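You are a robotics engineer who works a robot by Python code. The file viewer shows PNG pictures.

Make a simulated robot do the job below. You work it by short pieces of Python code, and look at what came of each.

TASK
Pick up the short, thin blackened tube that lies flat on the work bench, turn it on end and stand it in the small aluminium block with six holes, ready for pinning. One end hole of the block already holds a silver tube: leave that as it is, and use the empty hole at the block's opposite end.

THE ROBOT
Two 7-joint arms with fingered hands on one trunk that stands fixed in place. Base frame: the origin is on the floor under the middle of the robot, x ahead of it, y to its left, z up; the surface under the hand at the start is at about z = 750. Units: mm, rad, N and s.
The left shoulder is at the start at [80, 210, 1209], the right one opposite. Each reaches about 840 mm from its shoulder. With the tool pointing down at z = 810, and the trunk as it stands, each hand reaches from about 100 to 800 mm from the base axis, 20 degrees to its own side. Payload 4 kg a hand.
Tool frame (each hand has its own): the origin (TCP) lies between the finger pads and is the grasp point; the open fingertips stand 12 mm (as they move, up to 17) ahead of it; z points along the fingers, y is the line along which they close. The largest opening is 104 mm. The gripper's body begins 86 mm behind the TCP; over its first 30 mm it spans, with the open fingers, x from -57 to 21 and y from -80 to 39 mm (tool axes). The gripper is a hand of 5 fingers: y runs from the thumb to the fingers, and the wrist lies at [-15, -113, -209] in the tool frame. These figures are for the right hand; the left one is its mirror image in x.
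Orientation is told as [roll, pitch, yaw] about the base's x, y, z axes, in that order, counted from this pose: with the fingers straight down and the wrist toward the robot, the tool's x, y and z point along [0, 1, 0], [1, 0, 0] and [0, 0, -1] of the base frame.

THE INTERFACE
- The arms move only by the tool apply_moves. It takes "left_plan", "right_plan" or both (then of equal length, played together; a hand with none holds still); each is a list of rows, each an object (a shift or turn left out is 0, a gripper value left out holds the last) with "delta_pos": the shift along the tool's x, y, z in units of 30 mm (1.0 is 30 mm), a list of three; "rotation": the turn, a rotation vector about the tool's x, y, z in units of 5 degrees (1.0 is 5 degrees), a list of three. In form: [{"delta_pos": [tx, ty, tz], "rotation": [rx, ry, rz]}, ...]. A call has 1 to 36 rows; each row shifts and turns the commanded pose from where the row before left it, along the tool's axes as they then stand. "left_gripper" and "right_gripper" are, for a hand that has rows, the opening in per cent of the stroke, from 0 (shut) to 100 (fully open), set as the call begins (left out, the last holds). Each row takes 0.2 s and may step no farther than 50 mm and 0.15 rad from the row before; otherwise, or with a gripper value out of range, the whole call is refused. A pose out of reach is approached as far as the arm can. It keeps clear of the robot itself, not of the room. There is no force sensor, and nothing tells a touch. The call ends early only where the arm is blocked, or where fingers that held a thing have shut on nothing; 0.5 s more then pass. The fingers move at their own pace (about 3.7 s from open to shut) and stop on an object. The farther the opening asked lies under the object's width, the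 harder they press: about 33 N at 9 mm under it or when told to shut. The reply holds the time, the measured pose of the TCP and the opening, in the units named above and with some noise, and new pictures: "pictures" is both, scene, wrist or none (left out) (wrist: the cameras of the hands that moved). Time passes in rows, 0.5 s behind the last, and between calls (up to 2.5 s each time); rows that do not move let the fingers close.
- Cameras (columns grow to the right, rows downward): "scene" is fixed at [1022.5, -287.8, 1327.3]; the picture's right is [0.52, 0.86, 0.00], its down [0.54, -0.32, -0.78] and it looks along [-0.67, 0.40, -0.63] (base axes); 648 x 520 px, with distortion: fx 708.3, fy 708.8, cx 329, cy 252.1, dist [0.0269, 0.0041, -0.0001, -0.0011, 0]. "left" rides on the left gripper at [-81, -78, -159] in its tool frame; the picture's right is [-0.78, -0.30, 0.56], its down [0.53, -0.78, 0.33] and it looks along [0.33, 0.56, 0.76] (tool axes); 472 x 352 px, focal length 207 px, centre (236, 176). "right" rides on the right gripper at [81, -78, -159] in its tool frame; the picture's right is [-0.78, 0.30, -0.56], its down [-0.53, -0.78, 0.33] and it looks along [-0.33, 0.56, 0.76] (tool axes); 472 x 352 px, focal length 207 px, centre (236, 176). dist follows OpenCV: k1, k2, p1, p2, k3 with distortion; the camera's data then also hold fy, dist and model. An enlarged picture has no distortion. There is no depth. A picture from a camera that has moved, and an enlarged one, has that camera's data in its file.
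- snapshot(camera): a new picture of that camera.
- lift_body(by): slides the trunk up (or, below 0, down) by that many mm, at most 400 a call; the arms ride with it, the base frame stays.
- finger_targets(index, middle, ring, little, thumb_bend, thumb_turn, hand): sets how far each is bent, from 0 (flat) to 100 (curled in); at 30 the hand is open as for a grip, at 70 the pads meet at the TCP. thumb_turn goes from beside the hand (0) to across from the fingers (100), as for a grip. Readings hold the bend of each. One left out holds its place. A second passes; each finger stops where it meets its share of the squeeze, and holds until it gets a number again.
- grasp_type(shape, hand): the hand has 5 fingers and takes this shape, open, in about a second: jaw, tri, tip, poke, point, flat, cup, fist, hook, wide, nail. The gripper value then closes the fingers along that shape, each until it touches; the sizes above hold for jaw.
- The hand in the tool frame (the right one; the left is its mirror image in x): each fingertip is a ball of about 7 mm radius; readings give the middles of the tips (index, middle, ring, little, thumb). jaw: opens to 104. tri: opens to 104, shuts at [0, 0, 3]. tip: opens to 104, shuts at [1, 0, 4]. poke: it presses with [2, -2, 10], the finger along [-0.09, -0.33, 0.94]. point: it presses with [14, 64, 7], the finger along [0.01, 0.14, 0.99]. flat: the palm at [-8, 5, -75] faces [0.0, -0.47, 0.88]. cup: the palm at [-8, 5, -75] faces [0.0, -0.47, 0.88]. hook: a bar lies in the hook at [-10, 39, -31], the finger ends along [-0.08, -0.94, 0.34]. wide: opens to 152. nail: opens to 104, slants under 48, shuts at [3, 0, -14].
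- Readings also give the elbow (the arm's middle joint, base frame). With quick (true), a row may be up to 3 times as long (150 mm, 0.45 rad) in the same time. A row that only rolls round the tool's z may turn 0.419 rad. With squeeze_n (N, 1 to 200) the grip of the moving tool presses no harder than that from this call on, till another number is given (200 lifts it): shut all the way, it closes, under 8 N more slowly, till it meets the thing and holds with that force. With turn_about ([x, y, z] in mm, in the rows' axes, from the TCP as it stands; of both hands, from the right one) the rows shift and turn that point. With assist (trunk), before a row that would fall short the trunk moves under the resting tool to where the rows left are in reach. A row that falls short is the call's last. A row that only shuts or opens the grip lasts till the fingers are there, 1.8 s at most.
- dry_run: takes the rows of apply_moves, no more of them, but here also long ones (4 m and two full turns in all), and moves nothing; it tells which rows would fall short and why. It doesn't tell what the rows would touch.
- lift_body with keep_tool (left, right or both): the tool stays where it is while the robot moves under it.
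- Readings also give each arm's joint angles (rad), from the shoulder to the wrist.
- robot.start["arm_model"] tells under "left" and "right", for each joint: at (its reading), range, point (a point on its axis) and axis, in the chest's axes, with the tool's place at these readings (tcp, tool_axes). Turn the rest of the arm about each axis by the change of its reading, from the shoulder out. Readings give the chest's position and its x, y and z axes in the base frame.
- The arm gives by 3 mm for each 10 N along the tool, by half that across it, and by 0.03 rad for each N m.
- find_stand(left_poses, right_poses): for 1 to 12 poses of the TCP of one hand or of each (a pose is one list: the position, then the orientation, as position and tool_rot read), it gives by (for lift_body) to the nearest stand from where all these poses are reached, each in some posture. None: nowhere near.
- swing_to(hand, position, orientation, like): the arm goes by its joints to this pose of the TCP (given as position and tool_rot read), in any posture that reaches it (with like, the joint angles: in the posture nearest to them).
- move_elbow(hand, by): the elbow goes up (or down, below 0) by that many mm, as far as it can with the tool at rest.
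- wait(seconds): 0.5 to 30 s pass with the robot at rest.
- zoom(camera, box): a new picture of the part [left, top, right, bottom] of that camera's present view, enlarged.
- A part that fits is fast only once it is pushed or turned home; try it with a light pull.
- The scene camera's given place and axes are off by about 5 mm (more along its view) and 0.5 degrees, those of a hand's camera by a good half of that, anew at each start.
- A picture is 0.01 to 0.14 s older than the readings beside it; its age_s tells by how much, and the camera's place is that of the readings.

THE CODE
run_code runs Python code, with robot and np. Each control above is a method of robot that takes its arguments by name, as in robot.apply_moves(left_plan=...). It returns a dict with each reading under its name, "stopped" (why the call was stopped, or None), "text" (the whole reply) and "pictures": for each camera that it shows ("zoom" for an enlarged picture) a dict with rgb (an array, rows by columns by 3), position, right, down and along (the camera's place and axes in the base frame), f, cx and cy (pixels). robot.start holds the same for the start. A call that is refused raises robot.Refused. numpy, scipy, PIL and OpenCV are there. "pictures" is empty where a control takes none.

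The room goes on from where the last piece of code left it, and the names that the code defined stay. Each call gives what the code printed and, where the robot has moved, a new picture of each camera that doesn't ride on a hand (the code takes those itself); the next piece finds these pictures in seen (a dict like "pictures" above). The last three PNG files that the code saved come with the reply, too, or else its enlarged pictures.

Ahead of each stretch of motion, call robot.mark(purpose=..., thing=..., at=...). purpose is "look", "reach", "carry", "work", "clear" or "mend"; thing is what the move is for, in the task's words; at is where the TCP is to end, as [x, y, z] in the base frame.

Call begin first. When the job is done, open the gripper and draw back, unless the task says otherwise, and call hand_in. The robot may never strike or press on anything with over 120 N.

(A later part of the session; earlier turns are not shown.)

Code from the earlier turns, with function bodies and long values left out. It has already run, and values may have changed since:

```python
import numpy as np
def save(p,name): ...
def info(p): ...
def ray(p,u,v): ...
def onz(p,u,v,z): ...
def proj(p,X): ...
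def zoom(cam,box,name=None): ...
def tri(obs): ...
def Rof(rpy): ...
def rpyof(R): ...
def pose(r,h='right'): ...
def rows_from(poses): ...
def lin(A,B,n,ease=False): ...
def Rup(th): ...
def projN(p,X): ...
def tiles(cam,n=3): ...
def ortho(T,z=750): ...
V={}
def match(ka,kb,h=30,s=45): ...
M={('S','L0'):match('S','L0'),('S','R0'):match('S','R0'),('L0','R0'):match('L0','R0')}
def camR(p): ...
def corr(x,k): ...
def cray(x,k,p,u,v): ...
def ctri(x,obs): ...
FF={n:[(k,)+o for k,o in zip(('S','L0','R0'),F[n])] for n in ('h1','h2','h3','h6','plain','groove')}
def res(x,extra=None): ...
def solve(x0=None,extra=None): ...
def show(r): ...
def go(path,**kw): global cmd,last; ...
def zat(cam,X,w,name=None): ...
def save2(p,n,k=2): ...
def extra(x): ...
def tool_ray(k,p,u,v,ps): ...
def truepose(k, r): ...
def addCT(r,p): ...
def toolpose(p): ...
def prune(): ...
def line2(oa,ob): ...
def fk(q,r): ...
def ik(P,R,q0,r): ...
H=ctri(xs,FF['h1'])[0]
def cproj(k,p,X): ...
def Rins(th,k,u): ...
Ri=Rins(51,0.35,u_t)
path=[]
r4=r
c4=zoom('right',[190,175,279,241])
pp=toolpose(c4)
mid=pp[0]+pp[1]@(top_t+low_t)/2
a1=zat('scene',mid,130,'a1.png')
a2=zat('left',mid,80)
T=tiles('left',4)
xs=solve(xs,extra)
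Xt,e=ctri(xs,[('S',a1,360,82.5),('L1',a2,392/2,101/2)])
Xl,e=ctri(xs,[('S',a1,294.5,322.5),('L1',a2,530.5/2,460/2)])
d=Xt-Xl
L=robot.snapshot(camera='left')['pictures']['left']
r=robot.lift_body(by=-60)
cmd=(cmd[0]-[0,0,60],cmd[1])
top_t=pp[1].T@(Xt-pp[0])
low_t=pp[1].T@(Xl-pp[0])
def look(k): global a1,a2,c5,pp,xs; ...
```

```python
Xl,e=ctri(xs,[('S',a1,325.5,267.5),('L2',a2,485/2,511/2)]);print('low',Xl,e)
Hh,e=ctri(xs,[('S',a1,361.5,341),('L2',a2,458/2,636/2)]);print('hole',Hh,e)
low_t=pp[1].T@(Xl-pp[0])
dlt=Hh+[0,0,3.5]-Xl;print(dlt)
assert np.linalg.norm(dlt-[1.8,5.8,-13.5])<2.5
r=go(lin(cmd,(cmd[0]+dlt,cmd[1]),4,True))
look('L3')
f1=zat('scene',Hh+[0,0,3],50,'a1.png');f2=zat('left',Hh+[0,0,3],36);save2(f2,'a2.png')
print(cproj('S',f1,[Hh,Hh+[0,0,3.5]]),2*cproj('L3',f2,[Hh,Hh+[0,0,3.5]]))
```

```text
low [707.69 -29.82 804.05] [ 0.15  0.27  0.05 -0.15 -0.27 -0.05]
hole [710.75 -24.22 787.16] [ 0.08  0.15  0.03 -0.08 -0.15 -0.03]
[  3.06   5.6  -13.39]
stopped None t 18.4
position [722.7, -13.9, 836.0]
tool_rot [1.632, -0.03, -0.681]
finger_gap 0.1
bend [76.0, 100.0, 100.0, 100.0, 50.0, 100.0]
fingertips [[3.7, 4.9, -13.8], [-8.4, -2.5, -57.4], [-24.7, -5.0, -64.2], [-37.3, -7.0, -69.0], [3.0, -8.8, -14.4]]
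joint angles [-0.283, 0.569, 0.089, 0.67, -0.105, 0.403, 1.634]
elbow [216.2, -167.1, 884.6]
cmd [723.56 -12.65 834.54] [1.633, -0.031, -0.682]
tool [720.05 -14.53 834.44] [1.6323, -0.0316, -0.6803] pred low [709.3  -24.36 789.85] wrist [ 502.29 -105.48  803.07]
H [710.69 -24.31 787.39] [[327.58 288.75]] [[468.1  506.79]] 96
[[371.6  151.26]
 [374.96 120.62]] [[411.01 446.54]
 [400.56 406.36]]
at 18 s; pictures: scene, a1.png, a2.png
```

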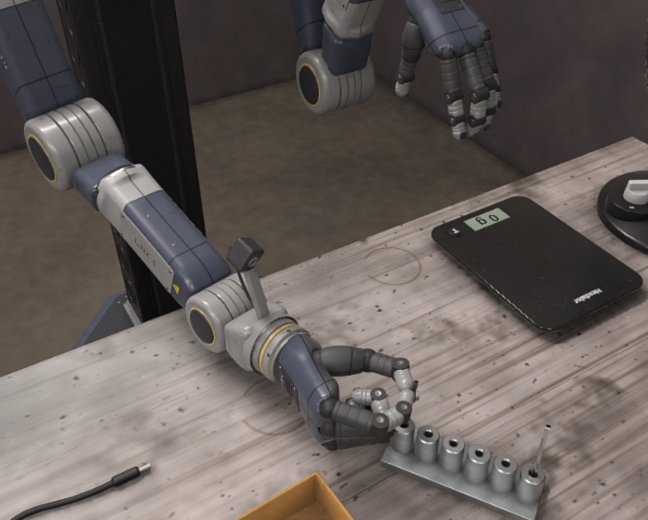

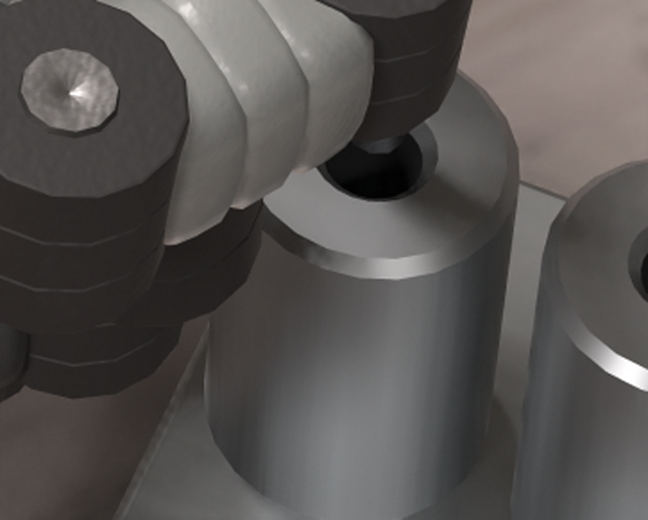

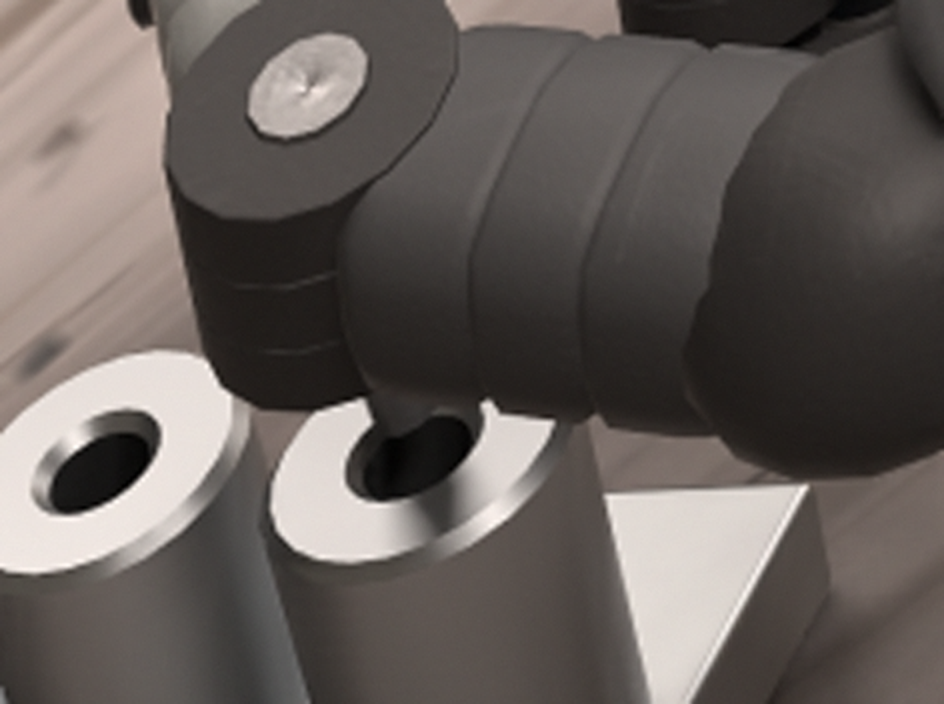

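```python
Xl,e=ctri(xs,[('S',f1,380,127),('L3',f2,405/2,408/2)]);Hh2,e2=ctri(xs,[('S',f1,375,151),('L3',f2,415/2,448/2)]);print(Xl,Hh2,e,e2)
low_t=pp[1].T@(Xl-pp[0])
dlt=Hh2+[-0.55,-0.55,-15.5]-Xl;print(dlt);assert np.hypot(*dlt[:2])<2 and dlt[2]>-19.5
cb=c5
r=go(lin(cmd,(cmd[0]+dlt,cmd[1]),7))
look('L4');save2(c5,'c1.png')
```

```text
[711.01 -24.27 790.22] [710.68 -24.16 787.03] [ 0.14  0.24  0.04 -0.14 -0.24 -0.04] [ 0.12  0.21  0.04 -0.12 -0.21 -0.04]
[ -0.88  -0.43 -18.69]
stopped None t 20.2
position [721.1, -14.1, 816.1]
tool_rot [1.631, -0.032, -0.681]
finger_gap 0.1
bend [76.0, 100.0, 100.0, 100.0, 50.0, 100.0]
fingertips [[3.7, 4.9, -13.8], [-8.4, -2.5, -57.4], [-24.7, -5.0, -64.2], [-37.3, -7.0, -69.0], [3.0, -8.8, -14.4]]
joint angles [-0.279, 0.592, 0.093, 0.569, -0.101, 0.482, 1.623]
elbow [223.2, -165.5, 888.1]
cmd [722.68 -13.08 815.85] [1.633, -0.031, -0.682]
tool [721.32 -15.26 816.01] [1.6311, -0.0311, -0.6808] pred low [712.22 -25.02 771.8 ] wrist [ 503.47 -106.11  784.94]
H [710.71 -24.31 787.41] [[334.04 191.87]] [[455.   398.41]] 99
at 20 s; pictures: scene, a1.png, a2.png, c1.png
```

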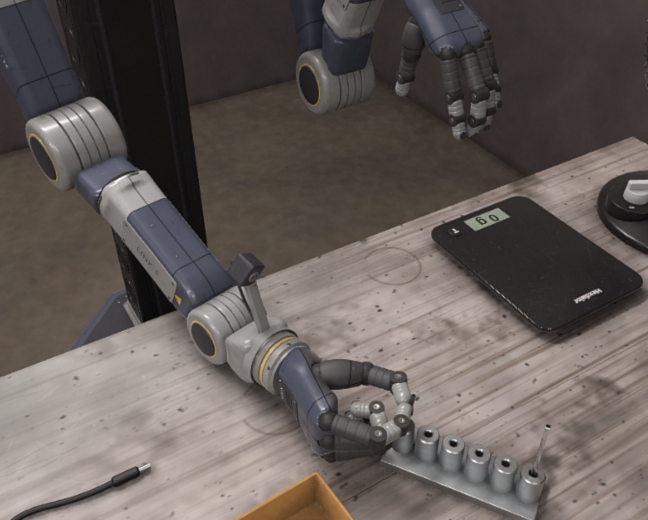

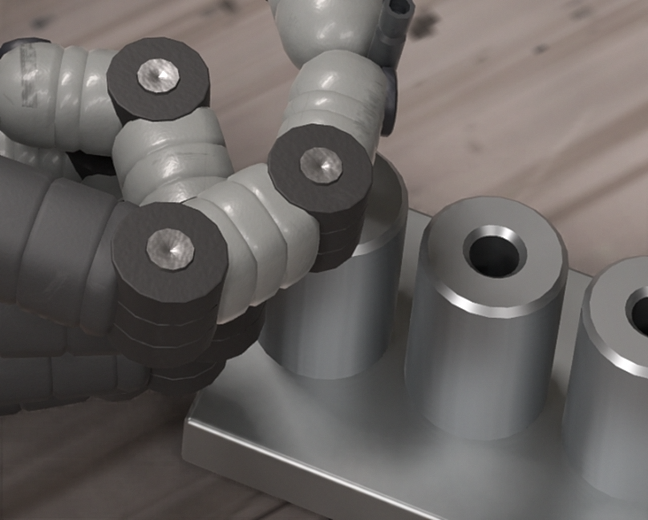

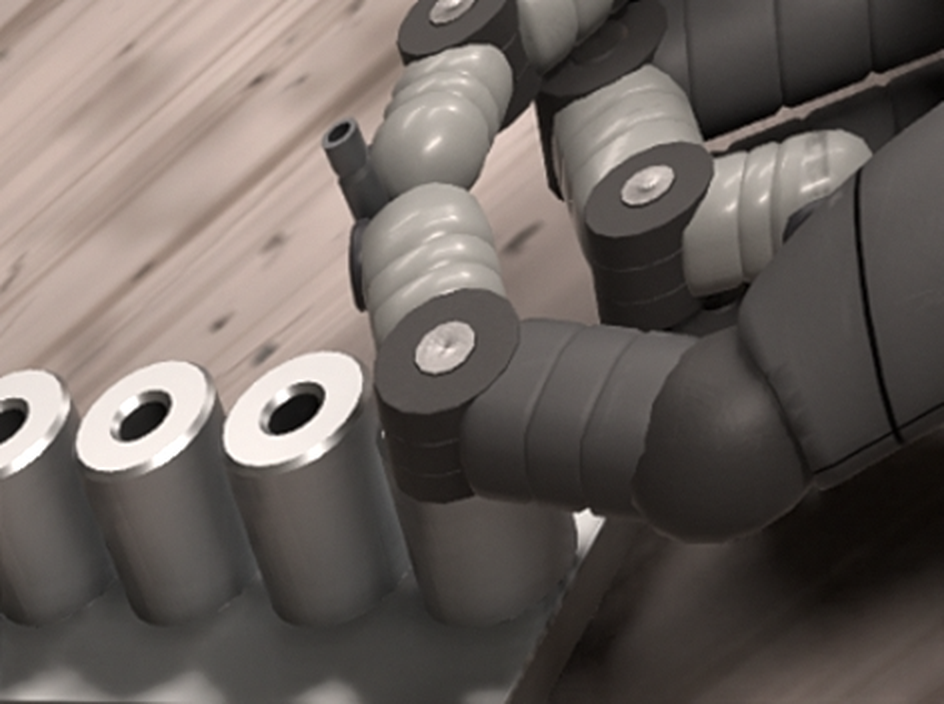

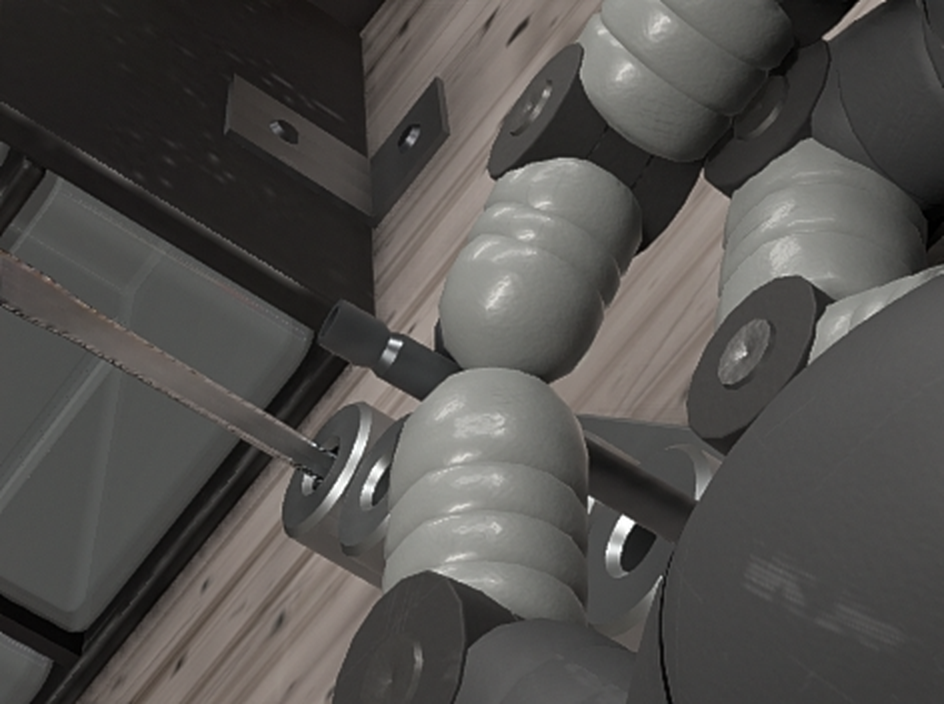

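```python
back=cmd[0]+np.array([-0.63*75,-0.777*75,85])
robot.mark(purpose='clear',thing='blackened tube',at=back.tolist())
r=go([cmd],right_gripper=15)
look('L5');save2(c5,'c1.png')
```

```text
stopped None t 21.5
position [721.0, -13.9, 816.1]
tool_rot [1.631, -0.03, -0.682]
finger_gap 15.2
bend [73.0, 93.0, 96.0, 98.0, 50.0, 100.0]
fingertips [[3.1, 14.5, -13.8], [-8.6, -4.3, -47.6], [-25.0, -5.6, -57.0], [-37.3, -8.3, -65.1], [2.5, -16.1, -14.4]]
joint angles [-0.279, 0.592, 0.093, 0.571, -0.101, 0.48, 1.623]
elbow [223.2, -165.5, 888.1]
cmd [722.68 -13.08 815.85] [1.633, -0.031, -0.682]
tool [721.15 -15.01 815.9 ] [1.6307, -0.0307, -0.6804] pred low [712.03 -24.78 771.7 ] wrist [ 503.32 -105.94  784.97]
H [710.71 -24.32 787.39] [[334.02 191.87]] [[454.73 398.6 ]] 99
at 22 s; pictures: scene, a1.png, a2.png, c1.png
```

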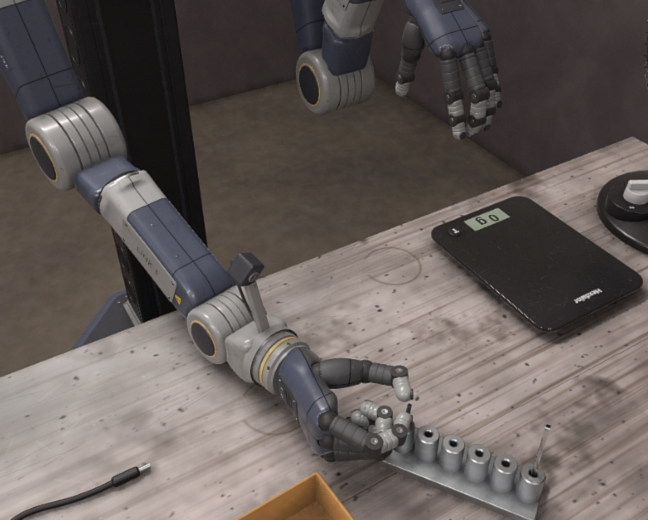

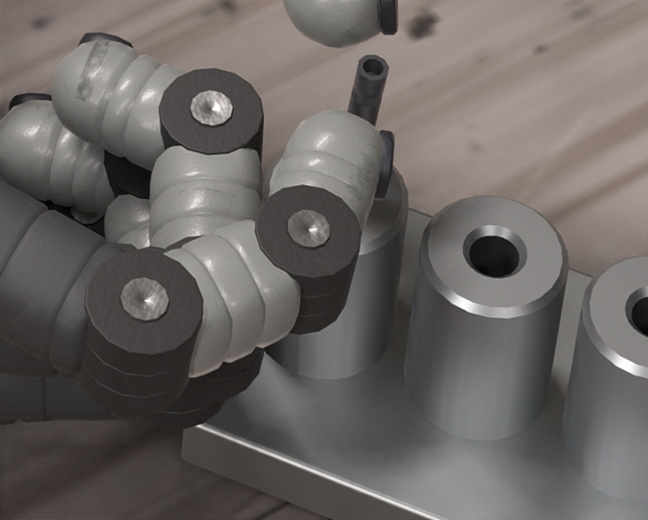

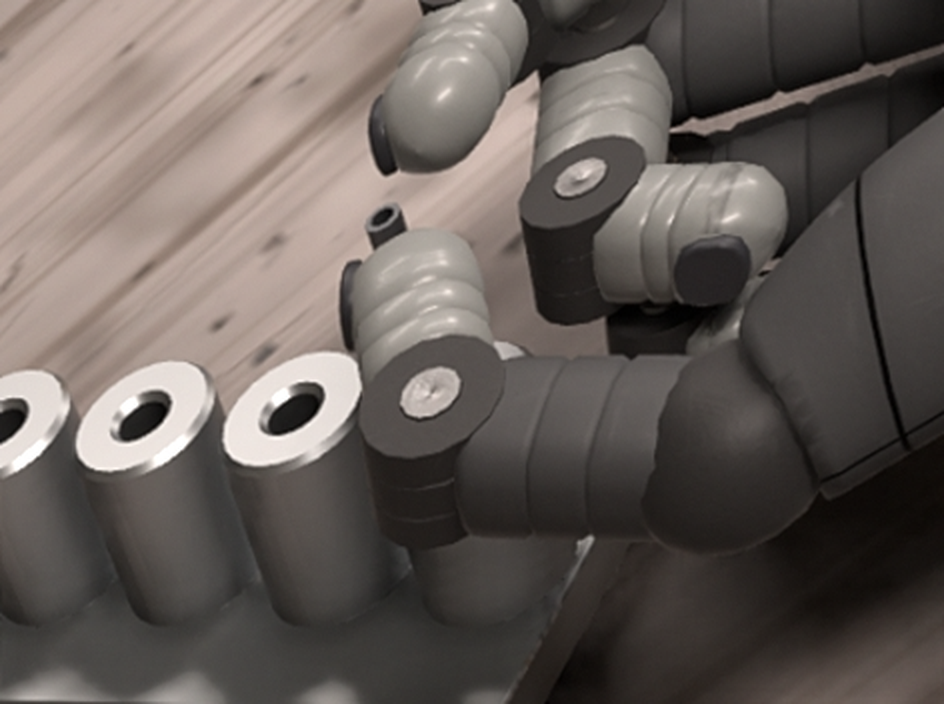

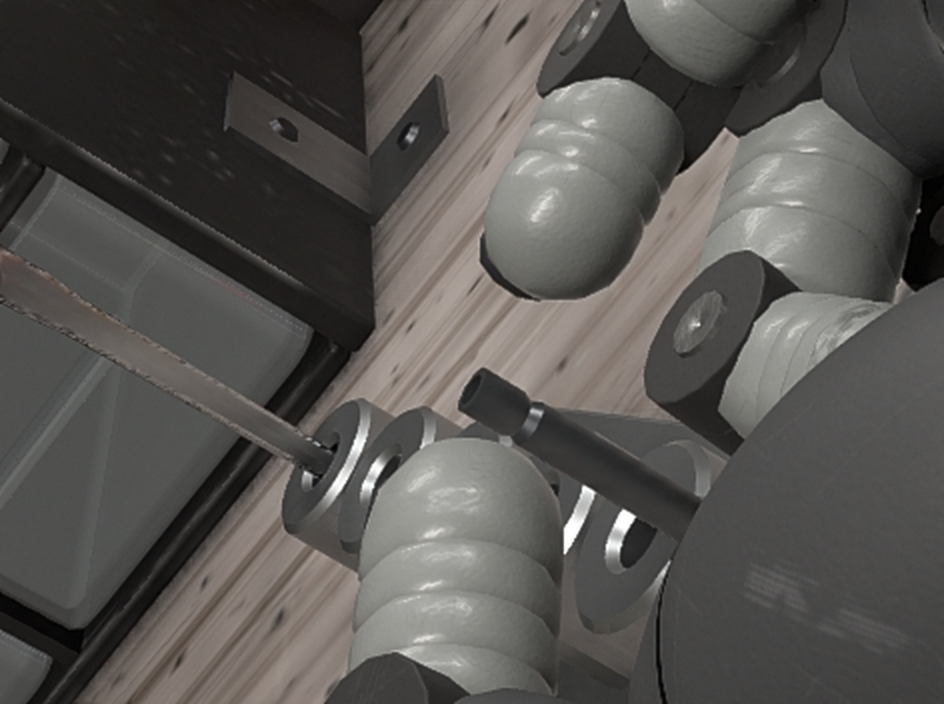

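```python
print(ctri(xs,[('S',a1,373,67.5),('L5',a2,384/2,217/2)]))
r=go(lin(cmd,(back,cmd[1]),12,True),right_gripper=100)
g1=zoom('scene',[370,370,570,520],'g1.png')
g2=zat('left',[755,5,795],110);save2(g2,'g2.png')
```

```text
(array([713.49, -22.45, 816.81]), array([ 0.11,  0.2 ,  0.04, -0.11, -0.2 , -0.04]))
stopped None t 24.4
position [673.5, -73.7, 900.3]
tool_rot [1.631, -0.03, -0.682]
finger_gap 94.4
bend [31.0, 93.0, 95.0, 96.0, 20.0, 98.0]
fingertips [[1.1, 58.0, 2.3], [-8.6, -4.3, -47.6], [-24.9, -7.0, -56.5], [-36.0, -7.5, -62.6], [-0.4, -59.9, 1.5]]
joint angles [0.129, 0.335, -0.356, 1.229, -0.281, 0.101, 1.977]
elbow [162.2, -226.6, 859.5]
cmd [675.43 -71.36 900.85] [1.633, -0.031, -0.682]
at 25 s; pictures: scene, g1.png, g2.png
```

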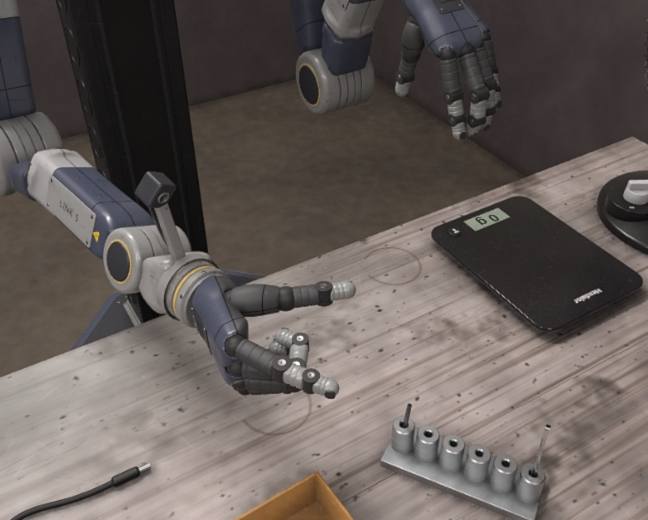

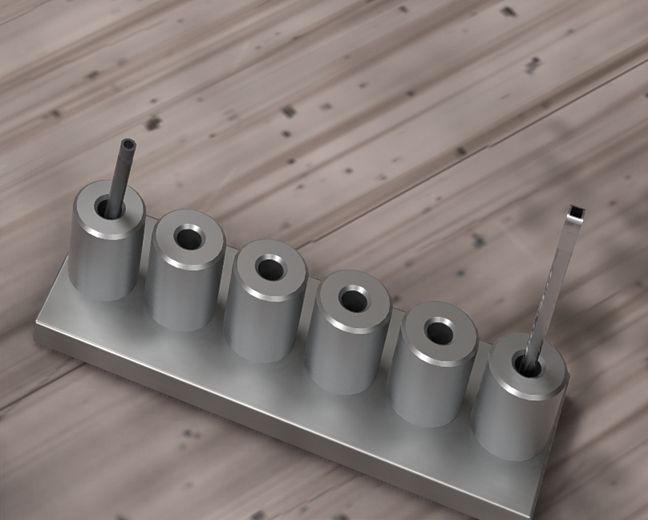

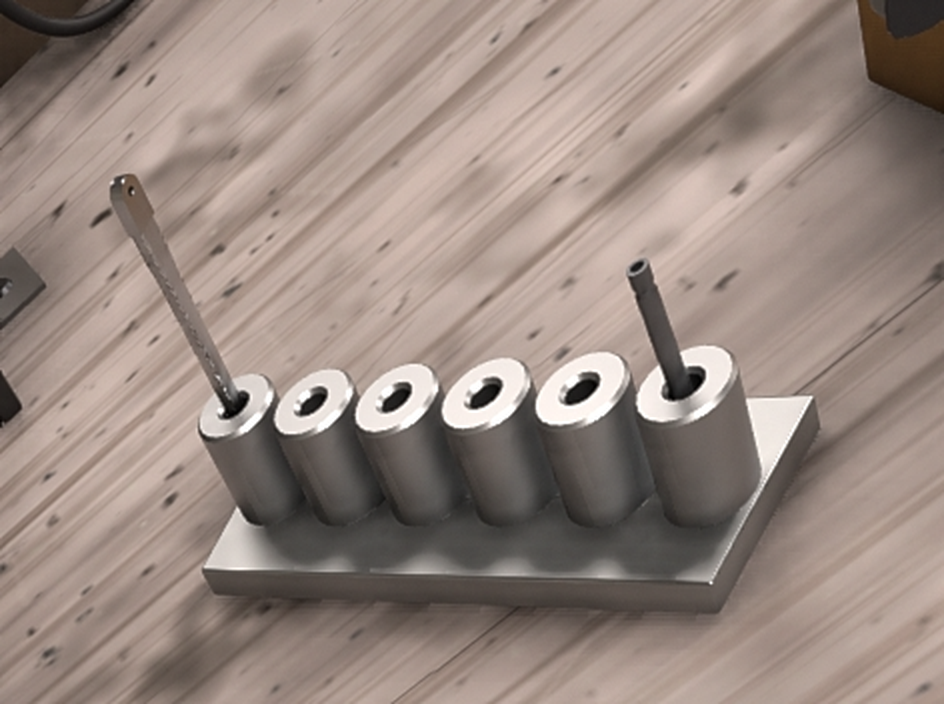

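Request:
hand_in()

```text
Handed in.
```

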